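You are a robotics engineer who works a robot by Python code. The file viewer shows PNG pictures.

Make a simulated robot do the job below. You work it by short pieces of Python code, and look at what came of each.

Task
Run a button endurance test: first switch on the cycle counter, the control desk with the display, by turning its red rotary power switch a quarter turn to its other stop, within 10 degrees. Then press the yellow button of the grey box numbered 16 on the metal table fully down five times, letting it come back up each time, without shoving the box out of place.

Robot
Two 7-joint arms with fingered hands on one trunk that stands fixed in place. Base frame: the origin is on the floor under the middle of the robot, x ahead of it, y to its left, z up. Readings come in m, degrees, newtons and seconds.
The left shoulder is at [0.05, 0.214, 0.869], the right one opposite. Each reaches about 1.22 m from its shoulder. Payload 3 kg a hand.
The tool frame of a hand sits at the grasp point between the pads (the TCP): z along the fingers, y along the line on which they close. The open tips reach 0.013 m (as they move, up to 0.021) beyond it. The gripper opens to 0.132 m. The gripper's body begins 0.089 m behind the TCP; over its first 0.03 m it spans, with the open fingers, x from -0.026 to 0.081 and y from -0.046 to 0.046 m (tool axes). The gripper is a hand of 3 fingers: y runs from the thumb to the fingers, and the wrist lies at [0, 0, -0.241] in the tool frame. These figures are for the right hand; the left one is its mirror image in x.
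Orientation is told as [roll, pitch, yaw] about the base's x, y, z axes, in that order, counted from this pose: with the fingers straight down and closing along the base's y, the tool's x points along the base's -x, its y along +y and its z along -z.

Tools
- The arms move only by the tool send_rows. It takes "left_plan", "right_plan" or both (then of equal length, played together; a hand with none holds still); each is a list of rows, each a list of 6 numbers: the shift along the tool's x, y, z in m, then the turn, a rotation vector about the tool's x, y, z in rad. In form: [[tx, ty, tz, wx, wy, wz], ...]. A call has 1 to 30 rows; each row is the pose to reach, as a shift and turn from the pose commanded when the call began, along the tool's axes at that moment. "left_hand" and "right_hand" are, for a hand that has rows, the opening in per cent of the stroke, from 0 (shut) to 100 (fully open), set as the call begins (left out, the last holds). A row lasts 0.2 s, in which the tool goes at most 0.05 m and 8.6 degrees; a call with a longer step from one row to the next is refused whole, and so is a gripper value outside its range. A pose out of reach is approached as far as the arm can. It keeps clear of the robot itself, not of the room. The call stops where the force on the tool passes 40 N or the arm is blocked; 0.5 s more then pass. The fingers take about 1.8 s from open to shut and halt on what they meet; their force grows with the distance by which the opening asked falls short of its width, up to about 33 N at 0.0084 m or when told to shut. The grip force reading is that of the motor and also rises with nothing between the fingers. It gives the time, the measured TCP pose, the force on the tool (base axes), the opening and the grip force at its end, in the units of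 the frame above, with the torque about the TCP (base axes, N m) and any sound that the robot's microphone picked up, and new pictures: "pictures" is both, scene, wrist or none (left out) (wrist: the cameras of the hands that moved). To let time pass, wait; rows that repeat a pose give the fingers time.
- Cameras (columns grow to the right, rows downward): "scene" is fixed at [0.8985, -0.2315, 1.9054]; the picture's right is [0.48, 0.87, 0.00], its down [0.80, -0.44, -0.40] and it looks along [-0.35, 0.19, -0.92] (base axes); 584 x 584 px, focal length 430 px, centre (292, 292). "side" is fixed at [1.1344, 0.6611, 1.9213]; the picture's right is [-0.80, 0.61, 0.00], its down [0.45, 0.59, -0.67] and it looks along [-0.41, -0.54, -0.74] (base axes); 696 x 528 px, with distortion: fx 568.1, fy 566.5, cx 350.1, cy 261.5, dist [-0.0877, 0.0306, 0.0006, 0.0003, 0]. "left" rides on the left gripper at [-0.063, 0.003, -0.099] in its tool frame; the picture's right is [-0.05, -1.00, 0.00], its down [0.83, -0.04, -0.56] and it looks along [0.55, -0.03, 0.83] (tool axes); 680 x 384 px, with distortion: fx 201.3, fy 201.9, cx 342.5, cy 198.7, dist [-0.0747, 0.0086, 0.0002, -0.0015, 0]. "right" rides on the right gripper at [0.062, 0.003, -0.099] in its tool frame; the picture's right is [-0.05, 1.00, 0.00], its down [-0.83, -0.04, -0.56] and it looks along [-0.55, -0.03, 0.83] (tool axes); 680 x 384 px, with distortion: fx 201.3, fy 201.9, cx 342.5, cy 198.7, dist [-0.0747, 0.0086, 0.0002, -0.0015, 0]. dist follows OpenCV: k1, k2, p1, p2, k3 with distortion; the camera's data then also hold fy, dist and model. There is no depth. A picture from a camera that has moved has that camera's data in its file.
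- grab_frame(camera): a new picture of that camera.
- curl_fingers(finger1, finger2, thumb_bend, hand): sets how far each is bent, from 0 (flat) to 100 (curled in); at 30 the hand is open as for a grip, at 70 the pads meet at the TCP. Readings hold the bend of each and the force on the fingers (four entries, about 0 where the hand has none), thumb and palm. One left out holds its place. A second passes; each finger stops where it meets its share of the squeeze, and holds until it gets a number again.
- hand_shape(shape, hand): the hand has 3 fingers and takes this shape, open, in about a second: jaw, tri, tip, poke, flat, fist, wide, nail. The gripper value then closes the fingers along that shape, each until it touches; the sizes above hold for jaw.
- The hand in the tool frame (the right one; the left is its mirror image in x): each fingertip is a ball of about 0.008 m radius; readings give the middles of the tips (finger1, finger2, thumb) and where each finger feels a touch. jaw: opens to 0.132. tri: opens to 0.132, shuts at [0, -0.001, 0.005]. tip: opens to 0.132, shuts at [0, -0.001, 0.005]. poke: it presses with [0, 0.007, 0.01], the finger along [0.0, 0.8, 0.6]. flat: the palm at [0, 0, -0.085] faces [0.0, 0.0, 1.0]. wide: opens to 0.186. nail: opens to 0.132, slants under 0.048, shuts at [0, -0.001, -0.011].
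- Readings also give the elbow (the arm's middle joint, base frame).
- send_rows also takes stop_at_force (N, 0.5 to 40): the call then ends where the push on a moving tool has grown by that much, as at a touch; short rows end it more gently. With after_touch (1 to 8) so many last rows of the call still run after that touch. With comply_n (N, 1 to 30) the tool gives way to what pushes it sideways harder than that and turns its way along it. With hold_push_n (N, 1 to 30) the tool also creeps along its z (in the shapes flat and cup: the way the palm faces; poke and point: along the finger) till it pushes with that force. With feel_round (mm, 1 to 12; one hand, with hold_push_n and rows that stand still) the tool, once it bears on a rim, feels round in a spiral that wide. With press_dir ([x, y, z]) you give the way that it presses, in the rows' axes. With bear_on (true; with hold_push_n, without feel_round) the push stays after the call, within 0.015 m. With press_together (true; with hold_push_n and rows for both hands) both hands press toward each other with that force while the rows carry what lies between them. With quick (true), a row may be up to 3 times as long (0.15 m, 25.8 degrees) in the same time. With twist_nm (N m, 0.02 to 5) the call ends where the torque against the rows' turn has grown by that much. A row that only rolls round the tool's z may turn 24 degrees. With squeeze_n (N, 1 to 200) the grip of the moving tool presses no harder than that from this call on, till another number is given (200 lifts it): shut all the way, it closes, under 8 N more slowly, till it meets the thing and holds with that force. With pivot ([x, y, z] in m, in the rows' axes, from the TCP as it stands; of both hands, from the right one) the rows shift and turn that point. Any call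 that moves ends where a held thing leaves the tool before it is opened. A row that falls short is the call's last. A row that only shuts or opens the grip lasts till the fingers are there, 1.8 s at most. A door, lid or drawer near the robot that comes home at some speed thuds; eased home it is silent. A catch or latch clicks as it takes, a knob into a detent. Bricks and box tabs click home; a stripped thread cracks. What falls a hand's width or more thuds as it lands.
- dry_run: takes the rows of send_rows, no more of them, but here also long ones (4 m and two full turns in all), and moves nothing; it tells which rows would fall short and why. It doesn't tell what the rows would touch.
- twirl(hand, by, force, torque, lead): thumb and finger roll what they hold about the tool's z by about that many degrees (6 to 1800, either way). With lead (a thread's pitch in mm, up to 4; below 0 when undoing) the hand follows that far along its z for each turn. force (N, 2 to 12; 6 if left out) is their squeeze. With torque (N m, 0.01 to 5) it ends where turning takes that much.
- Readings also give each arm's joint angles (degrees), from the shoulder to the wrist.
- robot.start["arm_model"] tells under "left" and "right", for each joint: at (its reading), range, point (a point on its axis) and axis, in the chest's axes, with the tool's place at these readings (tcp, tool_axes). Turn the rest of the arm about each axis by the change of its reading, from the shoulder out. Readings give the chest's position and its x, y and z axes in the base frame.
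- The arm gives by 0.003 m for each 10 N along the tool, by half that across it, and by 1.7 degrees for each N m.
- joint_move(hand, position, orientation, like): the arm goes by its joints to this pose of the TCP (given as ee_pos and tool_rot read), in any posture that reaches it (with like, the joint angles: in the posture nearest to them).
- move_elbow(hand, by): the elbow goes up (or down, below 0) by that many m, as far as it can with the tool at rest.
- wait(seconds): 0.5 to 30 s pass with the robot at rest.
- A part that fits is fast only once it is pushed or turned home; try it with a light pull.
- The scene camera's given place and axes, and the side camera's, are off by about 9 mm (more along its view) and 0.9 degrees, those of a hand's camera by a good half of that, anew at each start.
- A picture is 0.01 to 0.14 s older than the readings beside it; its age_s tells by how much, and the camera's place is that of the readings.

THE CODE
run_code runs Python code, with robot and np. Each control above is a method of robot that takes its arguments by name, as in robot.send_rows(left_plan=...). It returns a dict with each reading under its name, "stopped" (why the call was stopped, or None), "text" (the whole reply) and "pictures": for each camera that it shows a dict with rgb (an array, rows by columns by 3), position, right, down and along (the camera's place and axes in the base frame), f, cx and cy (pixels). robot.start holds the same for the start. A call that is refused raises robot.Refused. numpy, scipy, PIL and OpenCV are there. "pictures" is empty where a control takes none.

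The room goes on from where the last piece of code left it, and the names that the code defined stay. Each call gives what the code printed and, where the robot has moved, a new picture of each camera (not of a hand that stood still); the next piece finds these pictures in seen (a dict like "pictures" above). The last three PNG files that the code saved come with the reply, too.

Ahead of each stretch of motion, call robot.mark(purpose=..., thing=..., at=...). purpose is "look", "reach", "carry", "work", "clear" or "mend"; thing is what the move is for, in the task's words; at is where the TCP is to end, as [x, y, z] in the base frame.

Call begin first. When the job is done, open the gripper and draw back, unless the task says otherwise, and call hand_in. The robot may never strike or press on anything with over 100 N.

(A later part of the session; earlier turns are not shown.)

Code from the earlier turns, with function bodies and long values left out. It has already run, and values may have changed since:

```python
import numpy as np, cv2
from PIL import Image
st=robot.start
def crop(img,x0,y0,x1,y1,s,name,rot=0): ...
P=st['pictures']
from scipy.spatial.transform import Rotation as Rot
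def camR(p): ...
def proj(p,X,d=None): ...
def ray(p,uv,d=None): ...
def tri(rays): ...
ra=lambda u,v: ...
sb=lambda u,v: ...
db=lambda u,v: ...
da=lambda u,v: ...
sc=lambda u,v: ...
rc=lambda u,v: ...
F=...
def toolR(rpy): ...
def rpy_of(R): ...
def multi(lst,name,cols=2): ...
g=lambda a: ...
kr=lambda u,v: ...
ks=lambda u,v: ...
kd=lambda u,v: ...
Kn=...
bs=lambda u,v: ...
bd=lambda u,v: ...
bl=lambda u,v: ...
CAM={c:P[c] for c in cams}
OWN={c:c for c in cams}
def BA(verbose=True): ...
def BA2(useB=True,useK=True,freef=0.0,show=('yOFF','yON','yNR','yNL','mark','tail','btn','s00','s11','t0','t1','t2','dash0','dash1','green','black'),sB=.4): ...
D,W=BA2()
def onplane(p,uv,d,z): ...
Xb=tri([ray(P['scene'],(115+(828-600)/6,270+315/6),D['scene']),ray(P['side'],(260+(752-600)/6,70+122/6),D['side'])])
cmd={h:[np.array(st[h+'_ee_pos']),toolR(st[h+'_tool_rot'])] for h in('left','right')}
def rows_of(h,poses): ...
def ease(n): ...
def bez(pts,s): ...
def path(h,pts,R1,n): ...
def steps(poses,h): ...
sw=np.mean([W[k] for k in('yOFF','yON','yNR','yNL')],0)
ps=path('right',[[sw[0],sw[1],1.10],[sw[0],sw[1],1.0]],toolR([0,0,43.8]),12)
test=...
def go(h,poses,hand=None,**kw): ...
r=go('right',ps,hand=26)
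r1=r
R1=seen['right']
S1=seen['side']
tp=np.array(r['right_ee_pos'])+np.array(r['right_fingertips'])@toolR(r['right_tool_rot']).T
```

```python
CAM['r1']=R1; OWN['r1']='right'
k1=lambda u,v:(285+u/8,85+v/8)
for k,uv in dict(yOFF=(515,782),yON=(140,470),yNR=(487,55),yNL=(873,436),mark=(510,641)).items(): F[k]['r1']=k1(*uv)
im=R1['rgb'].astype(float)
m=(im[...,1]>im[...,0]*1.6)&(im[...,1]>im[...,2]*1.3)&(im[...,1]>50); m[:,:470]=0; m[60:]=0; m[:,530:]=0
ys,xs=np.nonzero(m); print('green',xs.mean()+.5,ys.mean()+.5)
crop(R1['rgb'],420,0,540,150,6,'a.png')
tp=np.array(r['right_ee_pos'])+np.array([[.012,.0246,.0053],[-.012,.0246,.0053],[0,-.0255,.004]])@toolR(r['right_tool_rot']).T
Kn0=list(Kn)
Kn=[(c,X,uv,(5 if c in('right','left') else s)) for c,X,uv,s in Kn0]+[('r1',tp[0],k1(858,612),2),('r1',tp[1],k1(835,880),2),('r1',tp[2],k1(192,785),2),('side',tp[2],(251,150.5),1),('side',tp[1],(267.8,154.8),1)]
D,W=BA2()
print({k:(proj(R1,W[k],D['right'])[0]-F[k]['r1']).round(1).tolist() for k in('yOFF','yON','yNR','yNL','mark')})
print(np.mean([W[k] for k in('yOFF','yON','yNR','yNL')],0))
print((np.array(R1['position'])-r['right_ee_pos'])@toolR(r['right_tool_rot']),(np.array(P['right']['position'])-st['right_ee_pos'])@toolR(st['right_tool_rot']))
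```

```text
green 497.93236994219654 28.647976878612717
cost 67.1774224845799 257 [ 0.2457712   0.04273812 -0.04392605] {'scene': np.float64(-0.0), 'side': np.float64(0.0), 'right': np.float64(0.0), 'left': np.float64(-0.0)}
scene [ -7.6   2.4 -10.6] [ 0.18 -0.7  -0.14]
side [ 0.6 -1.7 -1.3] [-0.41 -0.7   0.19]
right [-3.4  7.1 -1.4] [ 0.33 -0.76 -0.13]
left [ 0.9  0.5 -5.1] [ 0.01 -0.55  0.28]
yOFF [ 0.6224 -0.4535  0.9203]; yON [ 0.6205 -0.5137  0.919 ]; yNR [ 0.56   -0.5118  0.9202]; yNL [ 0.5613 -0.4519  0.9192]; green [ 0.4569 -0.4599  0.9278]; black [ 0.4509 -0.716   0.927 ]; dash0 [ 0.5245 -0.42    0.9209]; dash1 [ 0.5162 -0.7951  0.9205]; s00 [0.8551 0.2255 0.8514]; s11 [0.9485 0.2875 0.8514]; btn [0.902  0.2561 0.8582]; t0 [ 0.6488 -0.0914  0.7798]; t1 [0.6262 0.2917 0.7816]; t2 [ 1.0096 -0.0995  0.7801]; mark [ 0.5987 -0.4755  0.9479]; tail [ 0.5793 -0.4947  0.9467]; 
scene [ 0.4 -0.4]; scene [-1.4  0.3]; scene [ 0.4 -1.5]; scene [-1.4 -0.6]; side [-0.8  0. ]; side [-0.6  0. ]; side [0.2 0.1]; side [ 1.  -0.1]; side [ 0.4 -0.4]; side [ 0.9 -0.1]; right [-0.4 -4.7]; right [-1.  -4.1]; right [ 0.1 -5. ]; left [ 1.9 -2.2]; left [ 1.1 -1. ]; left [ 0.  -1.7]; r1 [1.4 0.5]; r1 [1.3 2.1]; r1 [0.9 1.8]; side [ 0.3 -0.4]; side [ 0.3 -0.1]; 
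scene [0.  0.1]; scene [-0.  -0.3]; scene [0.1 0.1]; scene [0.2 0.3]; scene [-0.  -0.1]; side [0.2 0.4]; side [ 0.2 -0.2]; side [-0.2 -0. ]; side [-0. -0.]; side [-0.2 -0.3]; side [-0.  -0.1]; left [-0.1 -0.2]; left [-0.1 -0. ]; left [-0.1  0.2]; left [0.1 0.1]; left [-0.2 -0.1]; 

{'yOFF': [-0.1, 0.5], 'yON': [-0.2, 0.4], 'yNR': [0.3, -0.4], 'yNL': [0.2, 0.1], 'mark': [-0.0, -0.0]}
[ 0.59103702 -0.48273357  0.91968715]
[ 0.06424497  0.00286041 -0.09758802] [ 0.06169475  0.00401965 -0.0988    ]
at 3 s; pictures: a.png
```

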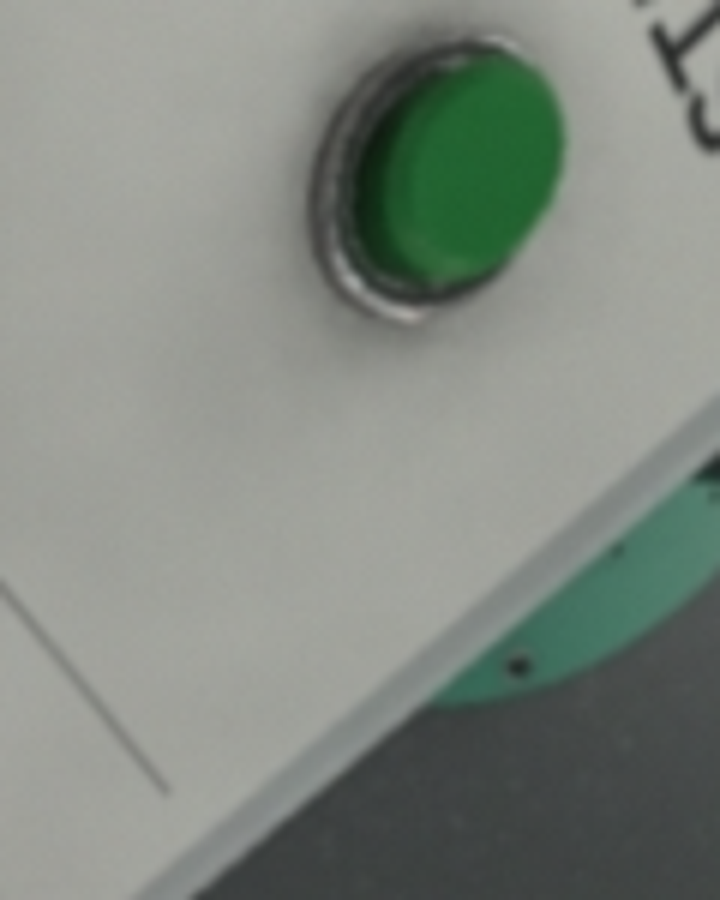

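```python
MNT={'right':np.array([.062,.003,-.099]),'left':np.array([-.063,.003,-.099])}
tipn={'right':np.array([[.012,.074,.005],[-.012,.074,.005],[0,-.075,.004]]),'left':np.array([[-.012,.074,.005],[.012,.074,.005],[0,-.075,.004]])}
def tcp_from_cam(p,h,Rt): return np.array(p['position'])-Rt@MNT[h]
Kn=[k for k in Kn0 if k[0] in('scene','side')]
for h,uvs in dict(right=[(476.3,159.5),(465.8,193.7),(231.3,188)],left=[(222.5,167.5),(232,198.3),(457.5,193.3)]).items():
    Rt=toolR(st[h+'_tool_rot']); t=tcp_from_cam(P[h],h,Rt)
    Kn+=[(h,t+Rt@a,uv,2.5) for a,uv in zip(tipn[h],uvs)]
Rt=toolR(r1['right_tool_rot']); t1=tcp_from_cam(R1,'right',Rt)
tp=t1+np.array([[.012,.0246,.0053],[-.012,.0246,.0053],[0,-.0255,.004]])@Rt.T
Kn+=[('r1',tp[0],k1(858,612),1.5),('r1',tp[1],k1(835,880),1.5),('r1',tp[2],k1(192,785),1.5),('side',tp[2],(251,150.5),1),('side',tp[1],(267.8,154.8),1)]
F['green']['r1']=(420+477/6,166/6); F['dash0']['r1']=(420+171/6,796/6)
D,W=BA2()
print({k:(proj(R1,W[k],D['right'])[0]-F[k]['r1']).round(1).tolist() for k in('yOFF','yON','yNR','yNL','mark','green','dash0')})
sw=np.mean([W[k] for k in('yOFF','yON','yNR','yNL')],0); print(sw,'in tool',(sw-t1)@Rt,t1)
zt=W['mark'][2]
for nm,uv,z in [('top far end',(511,708),zt),('top near end',(500,358),zt),('top L',(466,530),zt),('top R',(549,530),zt)]+[(f'disc {s}',uv,z) for z in(sw[2]+.004,sw[2]+.008,sw[2]+.012) for s,uv in(('L',(361,472)),('R',(648,470)))]:
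    X=onplane(R1,k1(*uv),D['right'],z); print(nm,round(z,4),((X-t1)@Rt).round(4))
```

```text
cost 72.87759984184909 261 [ 0.24611713  0.04027833 -0.04683663] {'scene': np.float64(-0.0), 'side': np.float64(0.0), 'right': np.float64(-0.0), 'left': np.float64(0.0)}
scene [ -7.9   2.2 -10.7] [ 0.13 -0.7   0.04]
side [-1.   0.  -2.8] [-0.35 -0.65  0.35]
right [-3.1  5.  -1.6] [ 0.1  -0.99 -0.13]
left [ 0.6  1.8 -5.1] [ 0.11 -0.58  0.4 ]
yOFF [ 0.6217 -0.4547  0.9199]; yON [ 0.6196 -0.5149  0.919 ]; yNR [ 0.5593 -0.5129  0.92  ]; yNL [ 0.5606 -0.453   0.9186]; green [ 0.4552 -0.4605  0.9283]; black [ 0.4492 -0.7168  0.9273]; dash0 [ 0.5234 -0.4212  0.9197]; dash1 [ 0.5143 -0.7966  0.921 ]; s00 [0.8564 0.2244 0.8491]; s11 [0.9501 0.2864 0.849 ]; btn [0.9033 0.2549 0.8559]; t0 [ 0.649  -0.0926  0.7781]; t1 [0.6273 0.291  0.7782]; t2 [ 1.0103 -0.1016  0.7791]; mark [ 0.5978 -0.4767  0.9475]; tail [ 0.5783 -0.4958  0.9462]; 
scene [ 0.2 -0.8]; scene [-1.6 -0.3]; scene [ 0.8 -1.3]; scene [-1.2 -0.7]; side [-0.8 -0.6]; side [-0.6 -0.6]; side [ 0.1 -0.2]; side [ 0.9 -0.1]; side [ 0.3 -0.4]; side [0.7 0. ]; right [ 1.2 -2.4]; right [ 0.8 -1.5]; right [ 1.8 -0.9]; left [-0.5 -1.1]; left [0.  1.1]; left [ 1.1 -0.3]; r1 [ 1.3 -1.2]; r1 [1.3 0.4]; r1 [1.  0.1]; side [ 0.4 -0.2]; side [0.4 0.1]; 
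scene [0.1 0.1]; scene [ 0.1 -0.3]; scene [0.2 0. ]; scene [0.3 0.3]; scene [ 0.1 -0.1]; side [0.2 0.4]; side [ 0.2 -0.2]; side [-0.2 -0.1]; side [-0. -0.]; side [-0.2 -0.2]; side [-0. -0.]; left [-0.1 -0.3]; left [ 0.  -0.1]; left [-0.1  0.2]; left [0.1 0.1]; left [-0.2 -0.1]; 

{'yOFF': [-0.0, 0.4], 'yON': [-0.2, 0.4], 'yNR': [0.4, -0.5], 'yNL': [0.4, 0.0], 'mark': [0.1, -0.1], 'green': [-0.3, 0.4], 'dash0': [-0.0, 0.1]}
[ 0.59029588 -0.48387391  0.9193589 ] in tool [ 0.0001028  -0.00173445  0.07903334] [ 0.58927162 -0.48245363  0.99839194]
top far end 0.9475 [-0.018  -0.002   0.0509]
top near end 0.9475 [ 0.0186 -0.0015  0.0509]
top L 0.9475 [ 0.0019 -0.0057  0.0509]
top R 0.9475 [0.0015 0.0026 0.0509]
disc L 0.9234 [ 0.0004 -0.018   0.075 ]
disc R 0.9234 [-0.001   0.0144  0.075 ]
disc L 0.9274 [ 0.0017 -0.0176  0.071 ]
disc R 0.9274 [0.0004 0.0141 0.071 ]
disc L 0.9314 [ 0.0031 -0.0172  0.067 ]
disc R 0.9314 [0.0017 0.0138 0.067 ]
at 3 s; pictures: none, as the robot has not moved
```

```python
p0,Rr=cmd['right']
pg=p0+Rr@np.array([0,-.001,.054])
robot.mark(purpose='reach',thing='red rotary power switch',at=pg.tolist())
r=go('right',path('right',[pg],Rr,6))
print(r['stopped'],r['right_ee_pos'],r['right_contact_force'],r['right_finger forces'])
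if r['stopped'] is None and np.linalg.norm(r['right_contact_force'])<3:
    r=go('right',[tuple(cmd['right'])],hand=0,squeeze_n=18)
print('\n'.join(l for l in r['text'].split('\n') if not l.startswith('left')))
```

```text
None [0.5913, -0.4829, 0.9454] [-0.5, -0.3, -0.6] [0.1, 0.1, 0.0, 0.0, 0.1, 0.0]
clock: 6.0
right_ee_pos: [0.5911, -0.4828, 0.9449]
right_tool_rot: [0.0, 0.1, 43.6]
right_contact_force: [-0.3, 0.3, 0.0]
right_mean force: [-0.1, 0.18, 0.02]
right_moment: [0.03, 0.01, 0.03]
right_gripper_width: 0.0056
right_finger_force: 18.3
right_shape: jaw
right_bend: [68.0, 68.0, 69.0]
right_finger forces: [6.8, 6.8, 0.1, 0.0, 13.7, 0.0]
right_fingertips: [[0.0119, 0.0115, 0.005], [-0.0124, 0.0104, 0.0049], [0.0, -0.0094, 0.0043]]
right_touch: [[0.0124, 0.0055, 0.0052], [-0.0115, 0.0046, 0.0044], [-0.0007, -0.0041, 0.0039]]
right_joint angles: [13.6, 11.4, 10.7, 17.9, -18.5, 24.4, -154.1]
right_elbow: [0.385, -0.4035, 1.3454]
right joints allow a turn about the tool's z of: [340.0, -20.0]
chest position: [-0.0005, -0.0004, 0.9544]
chest axes: [[1.0, 0.0, 0.0], [0.0, 1.0, 0.0], [0.0, 0.0, 1.0]]
at 6 s; pictures: scene, right, side
```

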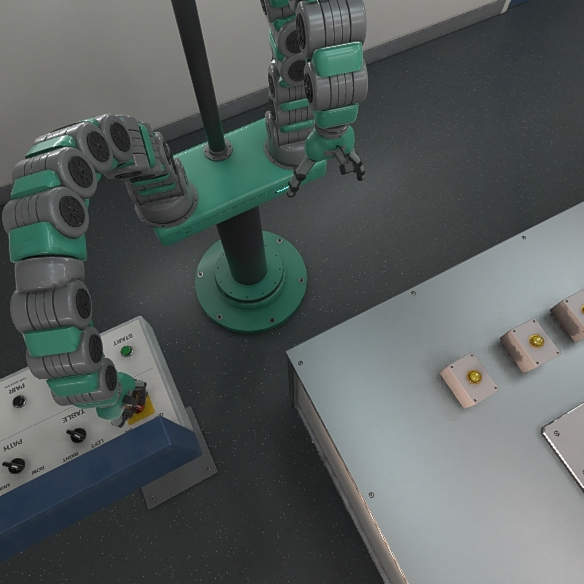

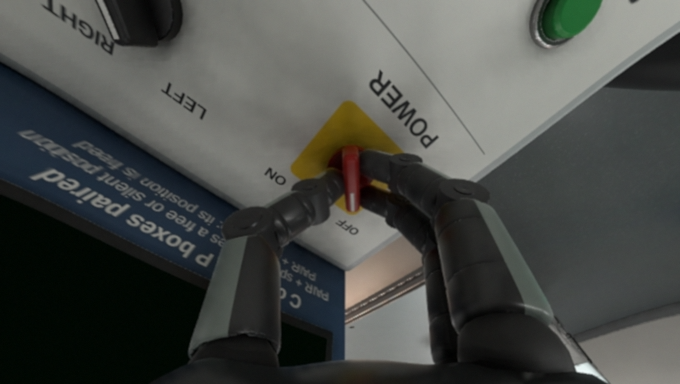

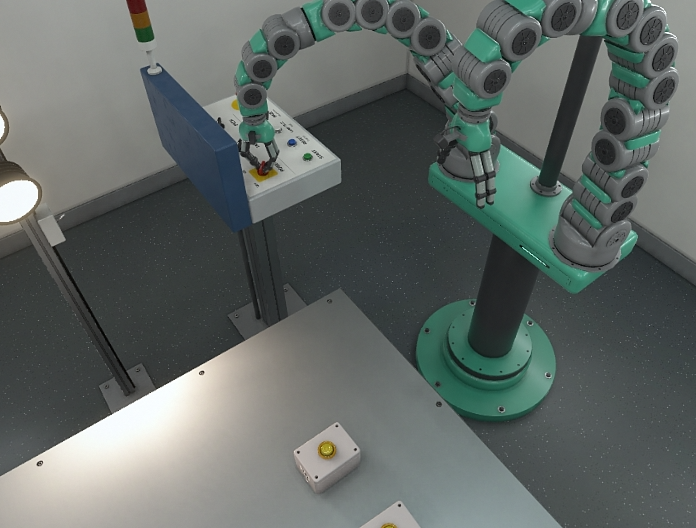

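```python
R2=seen['right']
def show(r,h): print(r['stopped']); print('\n'.join(l for l in r['text'].split('\n') if not l.startswith(('left' if h=='right' else 'right','chest'))))
p0,Rr=cmd['right']
robot.mark(purpose='work',thing='red rotary power switch',at=p0.tolist())
ps=[(p0,Rr@Rot.from_rotvec([0,0,np.radians(91)*s]).as_matrix()) for s in ease(16)]
print(steps(ps,'right'))
r=go('right',ps,twist_nm=0.6)
show(r,'right')
```

```text
(np.float64(0.0), np.float64(10.121453880740162))
None
clock: 9.6
right_ee_pos: [0.5902, -0.4829, 0.9442]
right_tool_rot: [0.0, -0.4, -47.3]
right_contact_force: [2.9, -2.2, 0.3]
right_moment: [0.02, -0.01, -0.03]
right_gripper_width: 0.0056
right_finger_force: 18.1
right_shape: jaw
right_bend: [69.0, 69.0, 68.0]
right_finger forces: [8.1, 8.7, 0.0, 0.0, 16.1, 0.0]
right_fingertips: [[0.0123, 0.0097, 0.0042], [-0.0126, 0.0103, 0.0047], [0.0, -0.0094, 0.0043]]
right_touch: [[0.0107, 0.004, 0.0046], [-0.0123, 0.0053, 0.0046], [-0.0011, -0.0036, 0.0052]]
right_joint angles: [23.2, 11.5, 2.7, 18.6, -4.9, 23.6, -67.4]
right_elbow: [0.3878, -0.3871, 1.3519]
right joints allow a turn about the tool's z of: [250.0, -110.0]
heard: click
at 10 s; pictures: scene, right, side
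```

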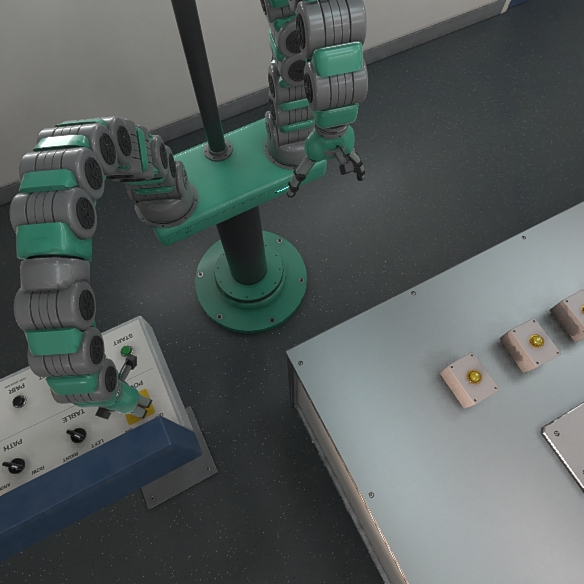

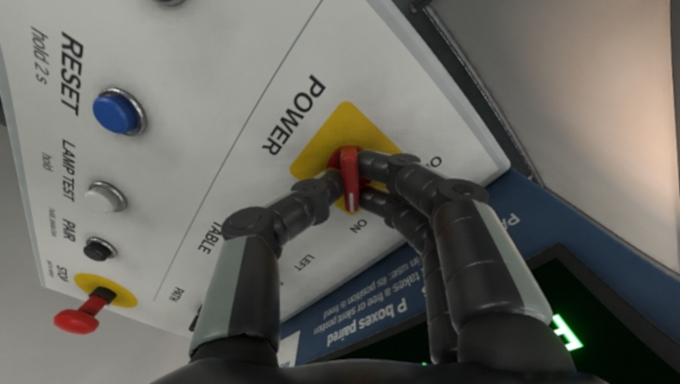

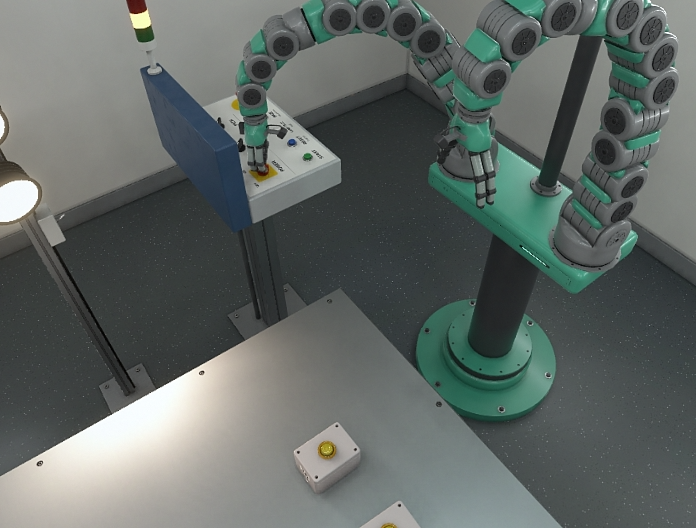

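```python
R3=seen['right']
multi([(R2['rgb'],280,90,420,230,4.2),(R3['rgb'],280,90,420,230,4.2)],'a.png')
def onx(p,uv,d,x):
    c,v=ray(p,uv,d); return c+v*(x-c[0])/v[0]
for uv in[(153,333),(166,127),(935,788)]: print(onx(R1,(380-uv[0]/3,384-uv[1]/3),D['right'],.676).round(3))
def rect(p,d,o,ex,ey,w,h,res):
    u,v=np.meshgrid(np.arange(int(w/res))*res,np.arange(int(h/res))*res)
    X=np.array(o)+u[...,None]*np.array(ex)+v[...,None]*np.array(ey)
    uv=proj(p,X.reshape(-1,3),d).reshape(*u.shape,2).astype(np.float32)-.5
    return cv2.remap(p['rgb'],uv[...,0],uv[...,1],cv2.INTER_CUBIC)
ims=[rect(p,D['right'],[sw[0]+.045,sw[1]+.045,z],[0,-1,0],[-1,0,0],.09,.09,.0002) for z in(W['mark'][2],sw[2]) for p in(R2,R3)]
Image.fromarray(np.vstack([np.hstack(ims[:2]),np.hstack(ims[2:])])).save('b.png')
a=rect(P['right'],D['right'],[.849,.31,.86],[0,-1,0],[0,0,-1],.11,.09,.0002)
a=np.clip((a.astype(float)-40)*3,0,255).astype(np.uint8)
Image.fromarray(a).save('c.png')
```

```text
[ 0.676 -0.432  0.987]
[ 0.676 -0.431  1.044]
[ 0.676 -0.644  0.985]
at 10 s; pictures: a.png, b.png, c.png
```

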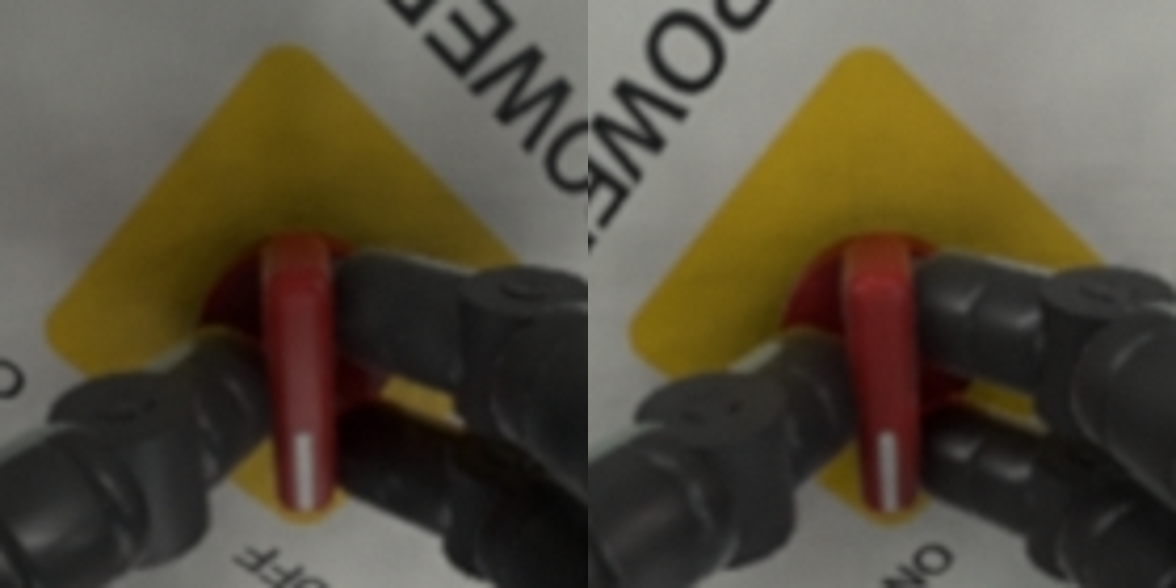

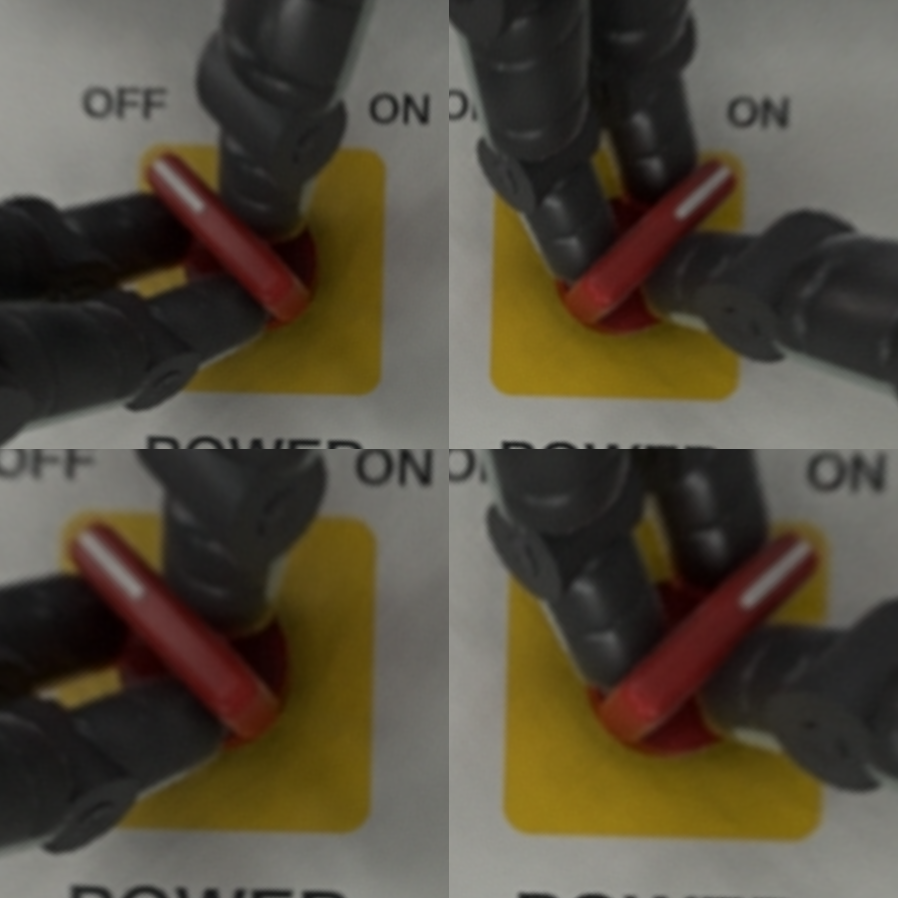

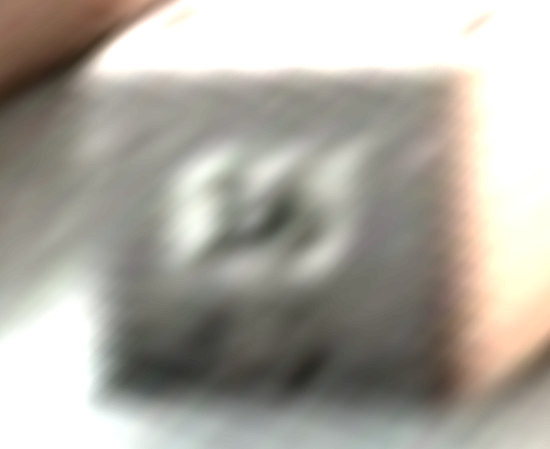

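```python
p0,Rr=cmd['right']
pe=np.array([.52,-.43,1.08])
robot.mark(purpose='clear',thing='red rotary power switch',at=pe.tolist())
ps=[(p0,Rr)]+path('right',[p0+[0,0,.09],pe],toolR([0,0,-35]),9)
print(steps(ps,'right'))
r=go('right',ps,hand=100)
show(r,'right')
```

```text
(np.float64(0.031635934822777344), np.float64(2.4181110702064377))
None
clock: 14.1
right_ee_pos: [0.5199, -0.4316, 1.0806]
right_tool_rot: [-0.2, 0.0, -35.0]
right_contact_force: [-0.5, -1.0, -1.1]
right_moment: [0.03, 0.01, -0.01]
right_gripper_width: 0.1313
right_finger_force: 0.0
right_shape: jaw
right_bend: [29.0, 30.0, 30.0]
right_finger forces: [0.1, 0.0, 0.1, 0.0, 0.0, 0.0]
right_fingertips: [[0.0121, 0.0741, 0.0046], [-0.0119, 0.0743, 0.0047], [-0.0003, -0.0756, 0.0038]]
right_joint angles: [21.9, 6.1, 2.2, 19.0, -4.3, 28.6, -77.9]
right_elbow: [0.2996, -0.3349, 1.4417]
right joints allow a turn about the tool's z of: [270.0, -110.0]
at 14 s; pictures: scene, right, side
```

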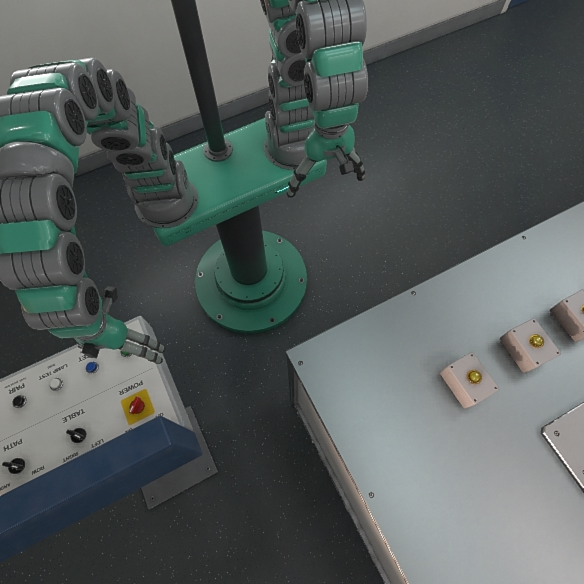

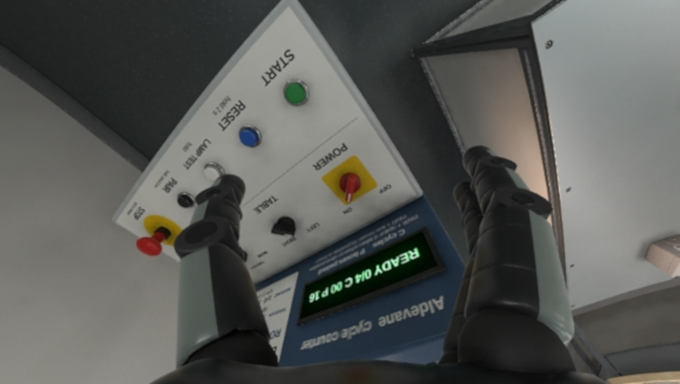

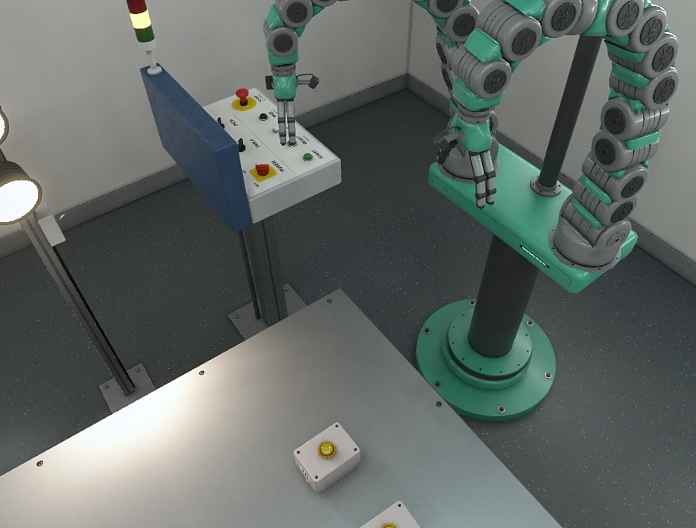

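```python
R4=seen['right']
crop(R4['rgb'],250,130,480,360,5,'a.png',180)
robot.mark(purpose='reach',thing='yellow button of the grey box numbered 16',at=[0.90,0.255,0.90])
r=robot.hand_shape(shape='poke',hand='left')
show(r,'left')
```

```text
None
clock: 15.7
left_ee_pos: [0.429, 0.0852, 1.1869]
left_tool_rot: [0.0, 0.0, -8.5]
left_contact_force: [0.0, -0.3, 0.1]
left_moment: [-0.04, -0.02, -0.02]
left_gripper_width: 0.0
left_finger_force: 0.1
left_shape: poke
left_bend: [73.0, 73.0, 100.0]
left_finger forces: [0.1, 0.1, 0.0, 0.0, 0.0, 0.0]
left_fingertips: [[-0.012, 0.0155, -0.0175], [0.0117, 0.0147, -0.0181], [0.0002, 0.0275, -0.0143]]
left_joint angles: [-12.4, 0.3, -3.9, 19.7, 7.8, 33.4, 95.3]
left_elbow: [0.1847, 0.1457, 1.4969]
at 16 s; pictures: scene, left, side, a.png
```

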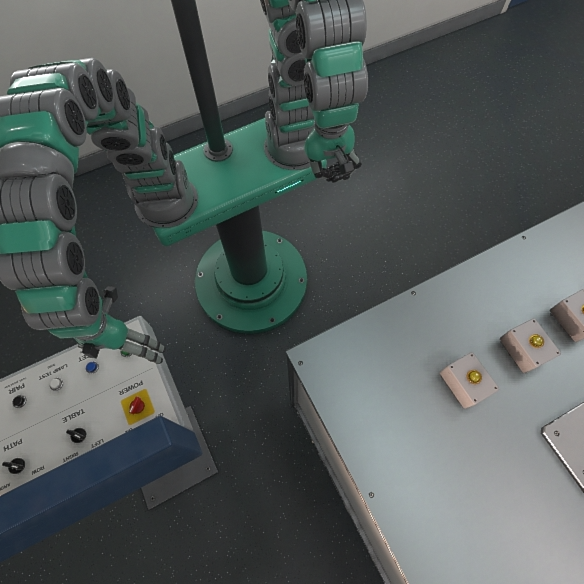

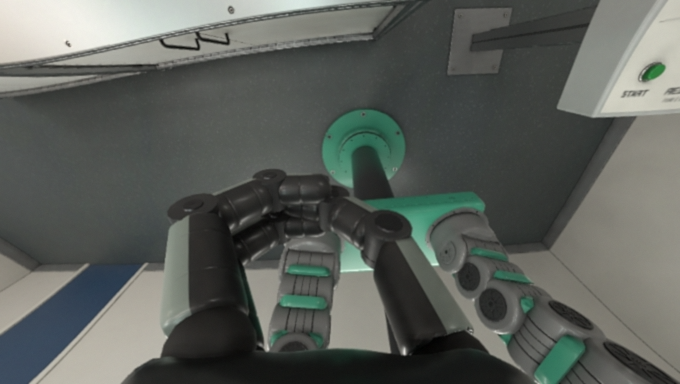

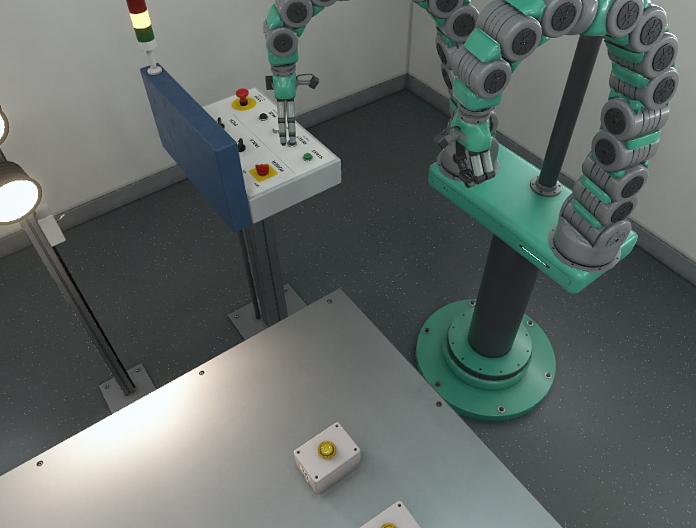

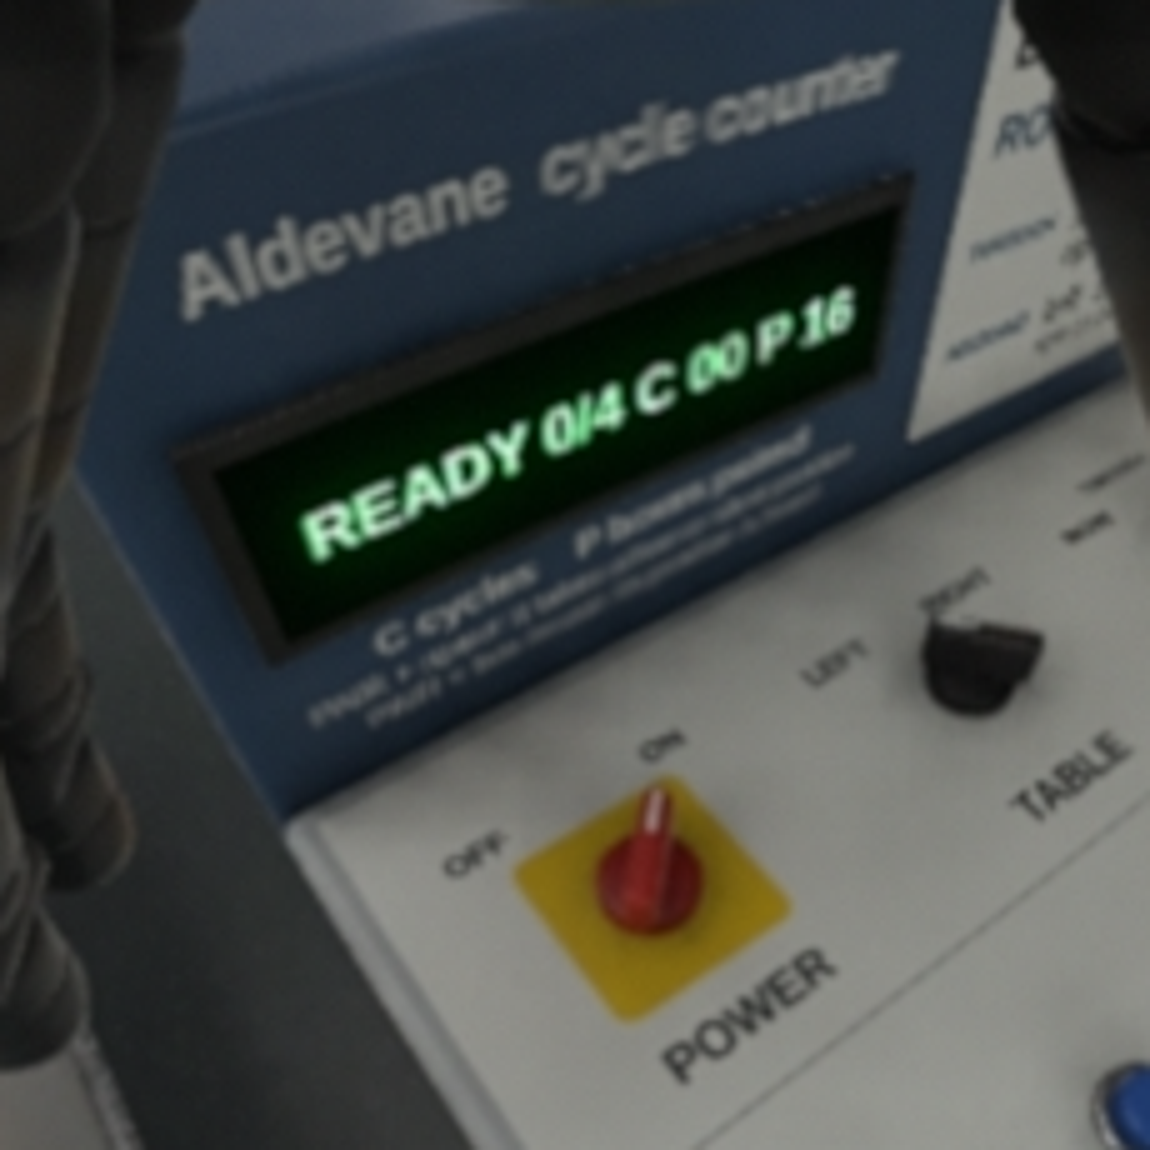

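```python
L1=seen['left']
crop(g(L1['rgb']),150,140,490,384,3.3,'a.png')
multi([(g(seen['side']['rgb']),430,110,520,200,7),(g(seen['scene']['rgb']),295,115,385,205,7)],'b.png')
q=robot.grab_frame(camera='left')
print(q.keys()); print(q['text'])
```

```text
dict_keys(['stopped', 'text', 'taken', 'pictures'])
taken
at 16 s; pictures: a.png, b.png
```

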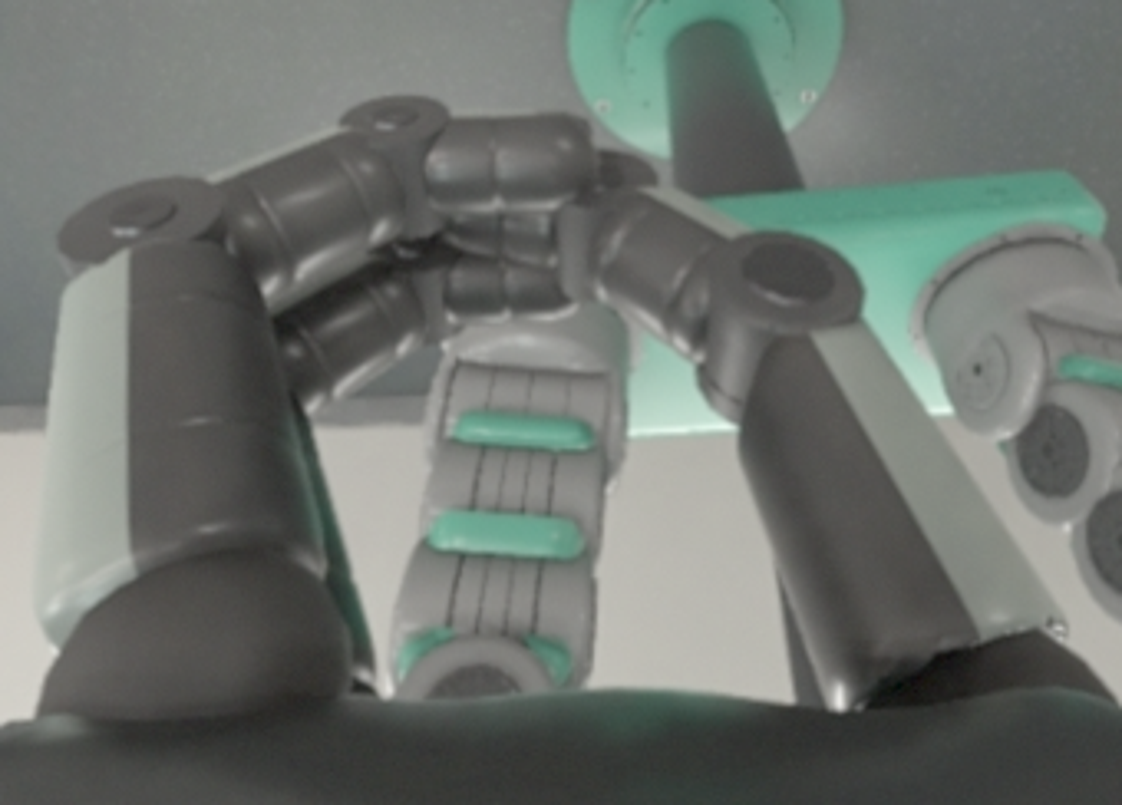

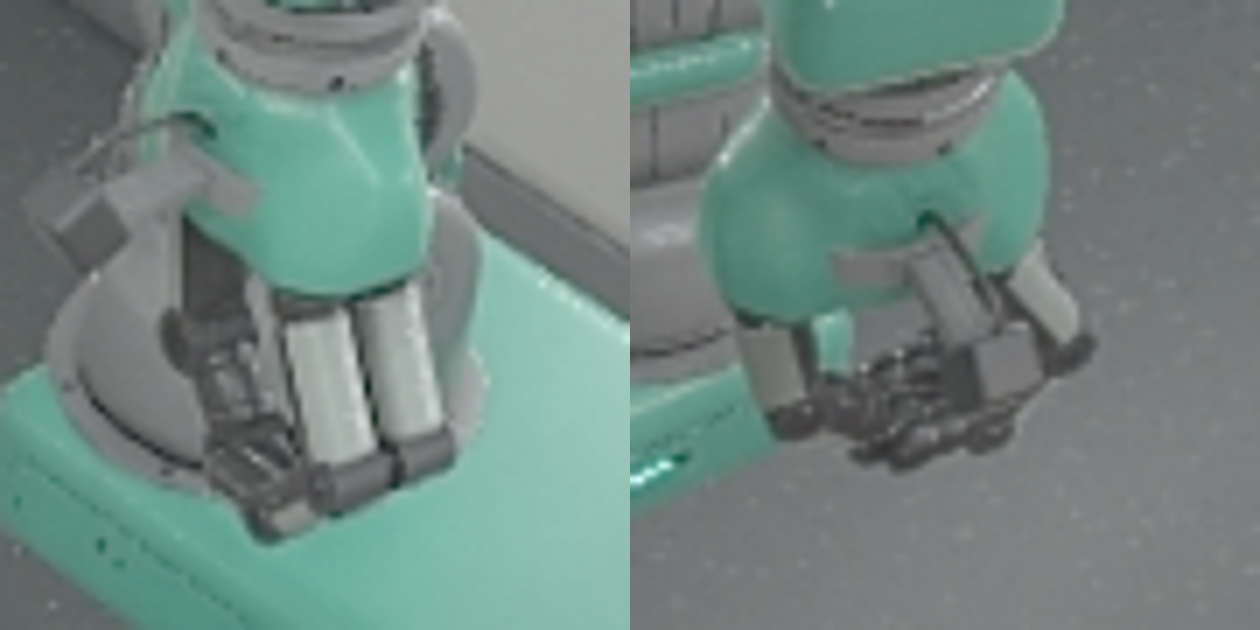

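```python
btn=W['btn'].copy(); print(btn)
Rb=toolR([0,0,-90])
pw=np.array([.72,.245,.93])
ps=path('left',[[.58,.19,1.0],pw],Rb,15)
print(steps(ps,'left'))
print(robot.dry_run(left_plan=rows_of('left',ps+[(btn+[0,0,.04],Rb),(btn,Rb)]))['text'])
def fakecam(p,R,h='left'):
    q=dict(P[h]); Rs=toolR(st[h+'_tool_rot']); M=R@Rs.T
    for k in('right','down','along'): q[k]=M@P[h][k]
    q['position']=p+R@MNT[h]; return q
fc=fakecam(pw,Rb)
print(proj(fc,np.array([[.85,.237,.835],[.85,.273,.835],[.85,.237,.81],[.85,.273,.81],btn,[.85,.45,.82]]),D['left']).round())
```

```text
[0.90333912 0.25492743 0.85591877]
(np.float64(0.05097537850471287), np.float64(9.748291934292656))
left hand would fall short: row 16, 17 (row 16: joint 6 at its end (1 is at the shoulder); short by 0.065 m and 0.0 degrees; no clear posture reaches the last pose from here; it does with the tool turned by [11.0, -11.0, 0.0] degrees about the base axes)
left fingertips at the last pose, as now bent (base frame): [[0.917, 0.242, 0.874], [0.917, 0.266, 0.874], [0.929, 0.254, 0.87]]
[[214. 131.]
 [224. 164.]
 [226. 125.]
 [234. 155.]
 [158. 155.]
 [259. 260.]]
at 16 s; pictures: scene, side
```

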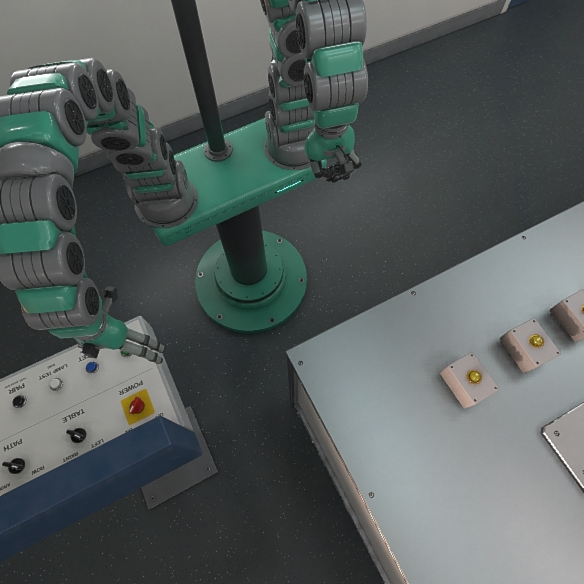

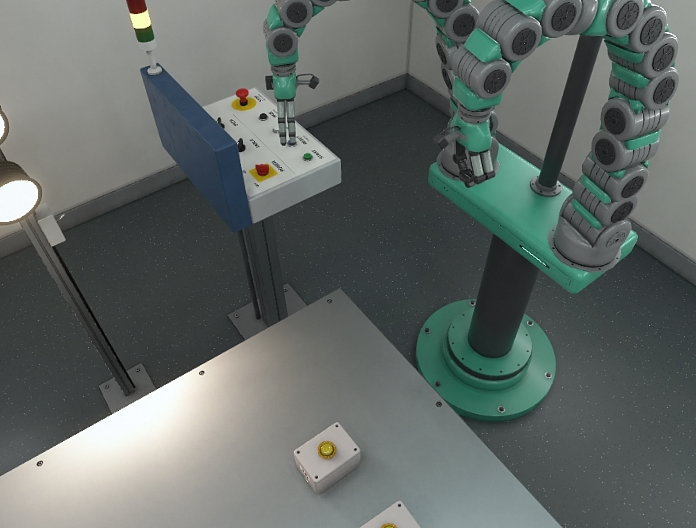

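```python
pw=np.array([.745,.25,.925])
for a in(20,25,30):
    Rb=toolR([0,-a,0])
    ps=path('left',[[.60,.21,1.0],pw],Rb,17)
    print(a,steps(ps,'left'),robot.dry_run(left_plan=rows_of('left',ps+[(btn+[0,0,.05],Rb),(btn+[0,0,-.005],Rb)]))['text'])
    fc=fakecam(pw,Rb)
    print(proj(fc,np.array([[.85,.237,.83],[.85,.273,.83],[.85,.237,.804],[.85,.273,.804],btn,W['s00'],W['s01'],[.85,.45,.82]]),D['left']).round().tolist())
```

```text
20 (np.float64(0.04781948872147196), np.float64(2.2933641488580343)) every row is in reach
left fingertips at the last pose, as now bent (base frame): [[0.908, 0.269, 0.872], [0.885, 0.269, 0.864], [0.898, 0.281, 0.864]]
[[359.0, 67.0], [323.0, 66.0], [357.0, 77.0], [325.0, 75.0], [343.0, -13.0], [376.0, 52.0], [305.0, 48.0], [159.0, 69.0]]
25 (np.float64(0.04781948872147196), np.float64(2.786513461303796)) every row is in reach
left fingertips at the last pose, as now bent (base frame): [[0.906, 0.269, 0.873], [0.884, 0.269, 0.862], [0.896, 0.281, 0.864]]
[[358.0, 80.0], [323.0, 78.0], [356.0, 89.0], [325.0, 88.0], [343.0, 6.0], [374.0, 65.0], [307.0, 61.0], [166.0, 81.0]]
30 (np.float64(0.04781948872147196), np.float64(3.2903614270290076)) every row is in reach
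left fingertips at the last pose, as now bent (base frame): [[0.904, 0.269, 0.873], [0.883, 0.269, 0.861], [0.895, 0.281, 0.863]]
[[357.0, 92.0], [324.0, 90.0], [355.0, 102.0], [325.0, 100.0], [343.0, 24.0], [372.0, 77.0], [308.0, 74.0], [172.0, 93.0]]
at 16 s; pictures: scene, side
```

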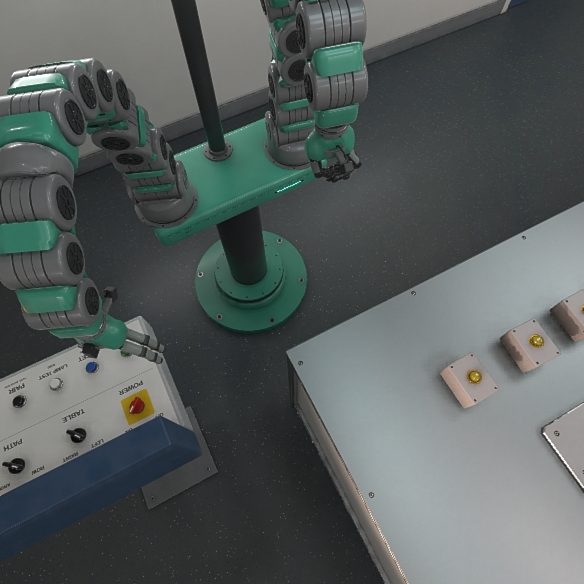

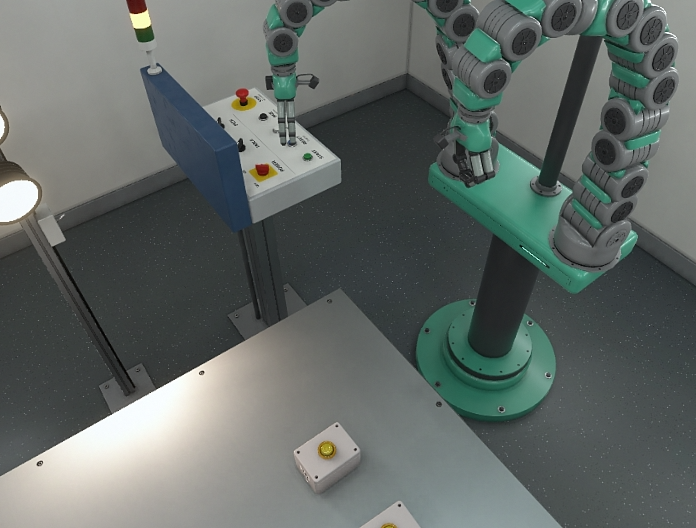

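```python
Rb=toolR([0,-29,0])
robot.mark(purpose='reach',thing='yellow button of the grey box numbered 16',at=pw.tolist())
r=go('left',path('left',[[.60,.21,1.0],pw],Rb,17))
show(r,'left'); r5=r
```

```text
None
clock: 19.5
left_ee_pos: [0.7439, 0.2505, 0.9237]
left_tool_rot: [-0.2, -28.9, 0.1]
left_contact_force: [-1.0, 0.5, 0.6]
left_moment: [-0.01, 0.0, 0.01]
left_gripper_width: 0.0
left_finger_force: 0.0
left_shape: poke
left_bend: [73.0, 73.0, 100.0]
left_finger forces: [0.0, 0.0, 0.0, 0.1, 0.0, 0.0]
left_fingertips: [[-0.0121, 0.0153, -0.0207], [0.0117, 0.0158, -0.0211], [-0.0004, 0.0285, -0.0169]]
left_joint angles: [3.0, 10.3, 1.0, 24.1, 1.3, 8.0, 84.6]
left_elbow: [0.417, 0.2423, 1.3342]
left joints allow a turn about the tool's z of: [290.0, -120.0]
at 20 s; pictures: scene, left, side
```

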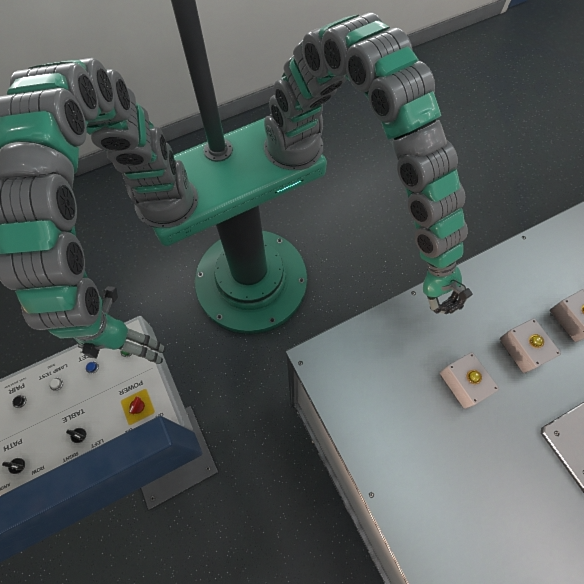

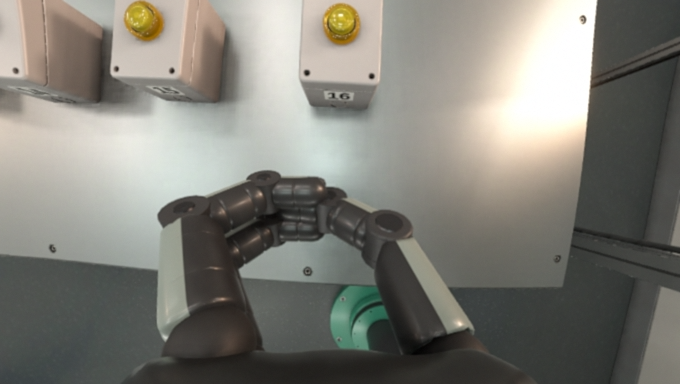

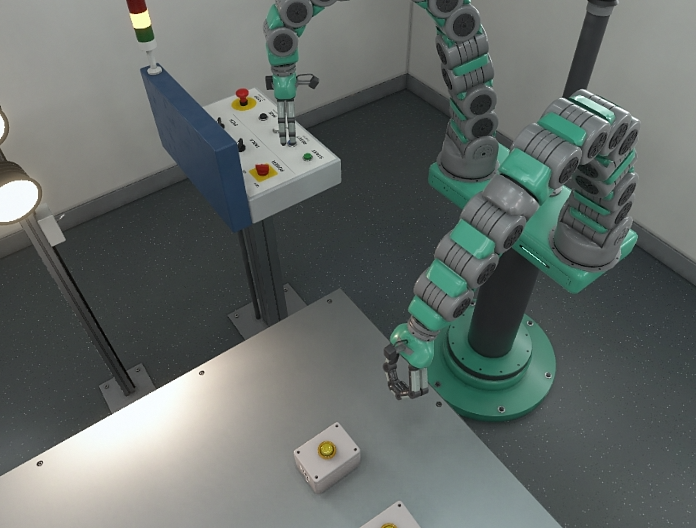

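```python
L2=seen['left']; S2=seen['side']; C2=seen['scene']
crop(L2['rgb'],280,0,400,120,9,'a.png')
multi([(g(L2['rgb']),260,160,380,260,5),(L2['rgb'],100,0,220,100,5),(g(S2['rgb']),370,340,440,410,8.5),(g(C2['rgb']),415,265,485,335,8.5)],'b.png')
def dark(img,uv,rad=4):
    x,y=int(uv[0]),int(uv[1]); a=img[y-rad:y+rad+1,x-rad:x+rad+1].astype(float).mean(2)
    b=np.median(np.r_[a[0],a[-1],a[:,0],a[:,-1]]); w=np.clip(np.abs(b-a)-12,0,None)
    yy,xx=np.mgrid[-rad:rad+1,-rad:rad+1]; return (x+.5+(w*xx).sum()/w.sum(),y+.5+(w*yy).sum()/w.sum())
for k,uv in dict(s00=(372,75),s01=(307,73),t0=(557,259),t1=(308,271),t2=(583,20),b2s00=(172,70)).items():
    print(k,np.round(dark(L2['rgb'],uv,5),1),proj(L2,W[k],D['left']).round(1))
print(proj(L2,W['btn'],D['left']))
print(tcp_from_cam(L2,'left',toolR(r5['left_tool_rot'])))
```

```text
s00 [371.7  76.3] [[373.   73.9]]
s01 [307.   72.9] [[308.1  70.1]]
t0 [557.9 259. ] [[558.4 258.3]]
t1 [307.9 271.7] [[308.4 270.6]]
t2 [583.4  19.3] [[584.2  18.4]]
b2s00 [172.   70.9] [[173.4  68.5]]
[[343.39845337  19.19548957]]
[0.74479119 0.25054168 0.92389192]
at 20 s; pictures: a.png, b.png
```

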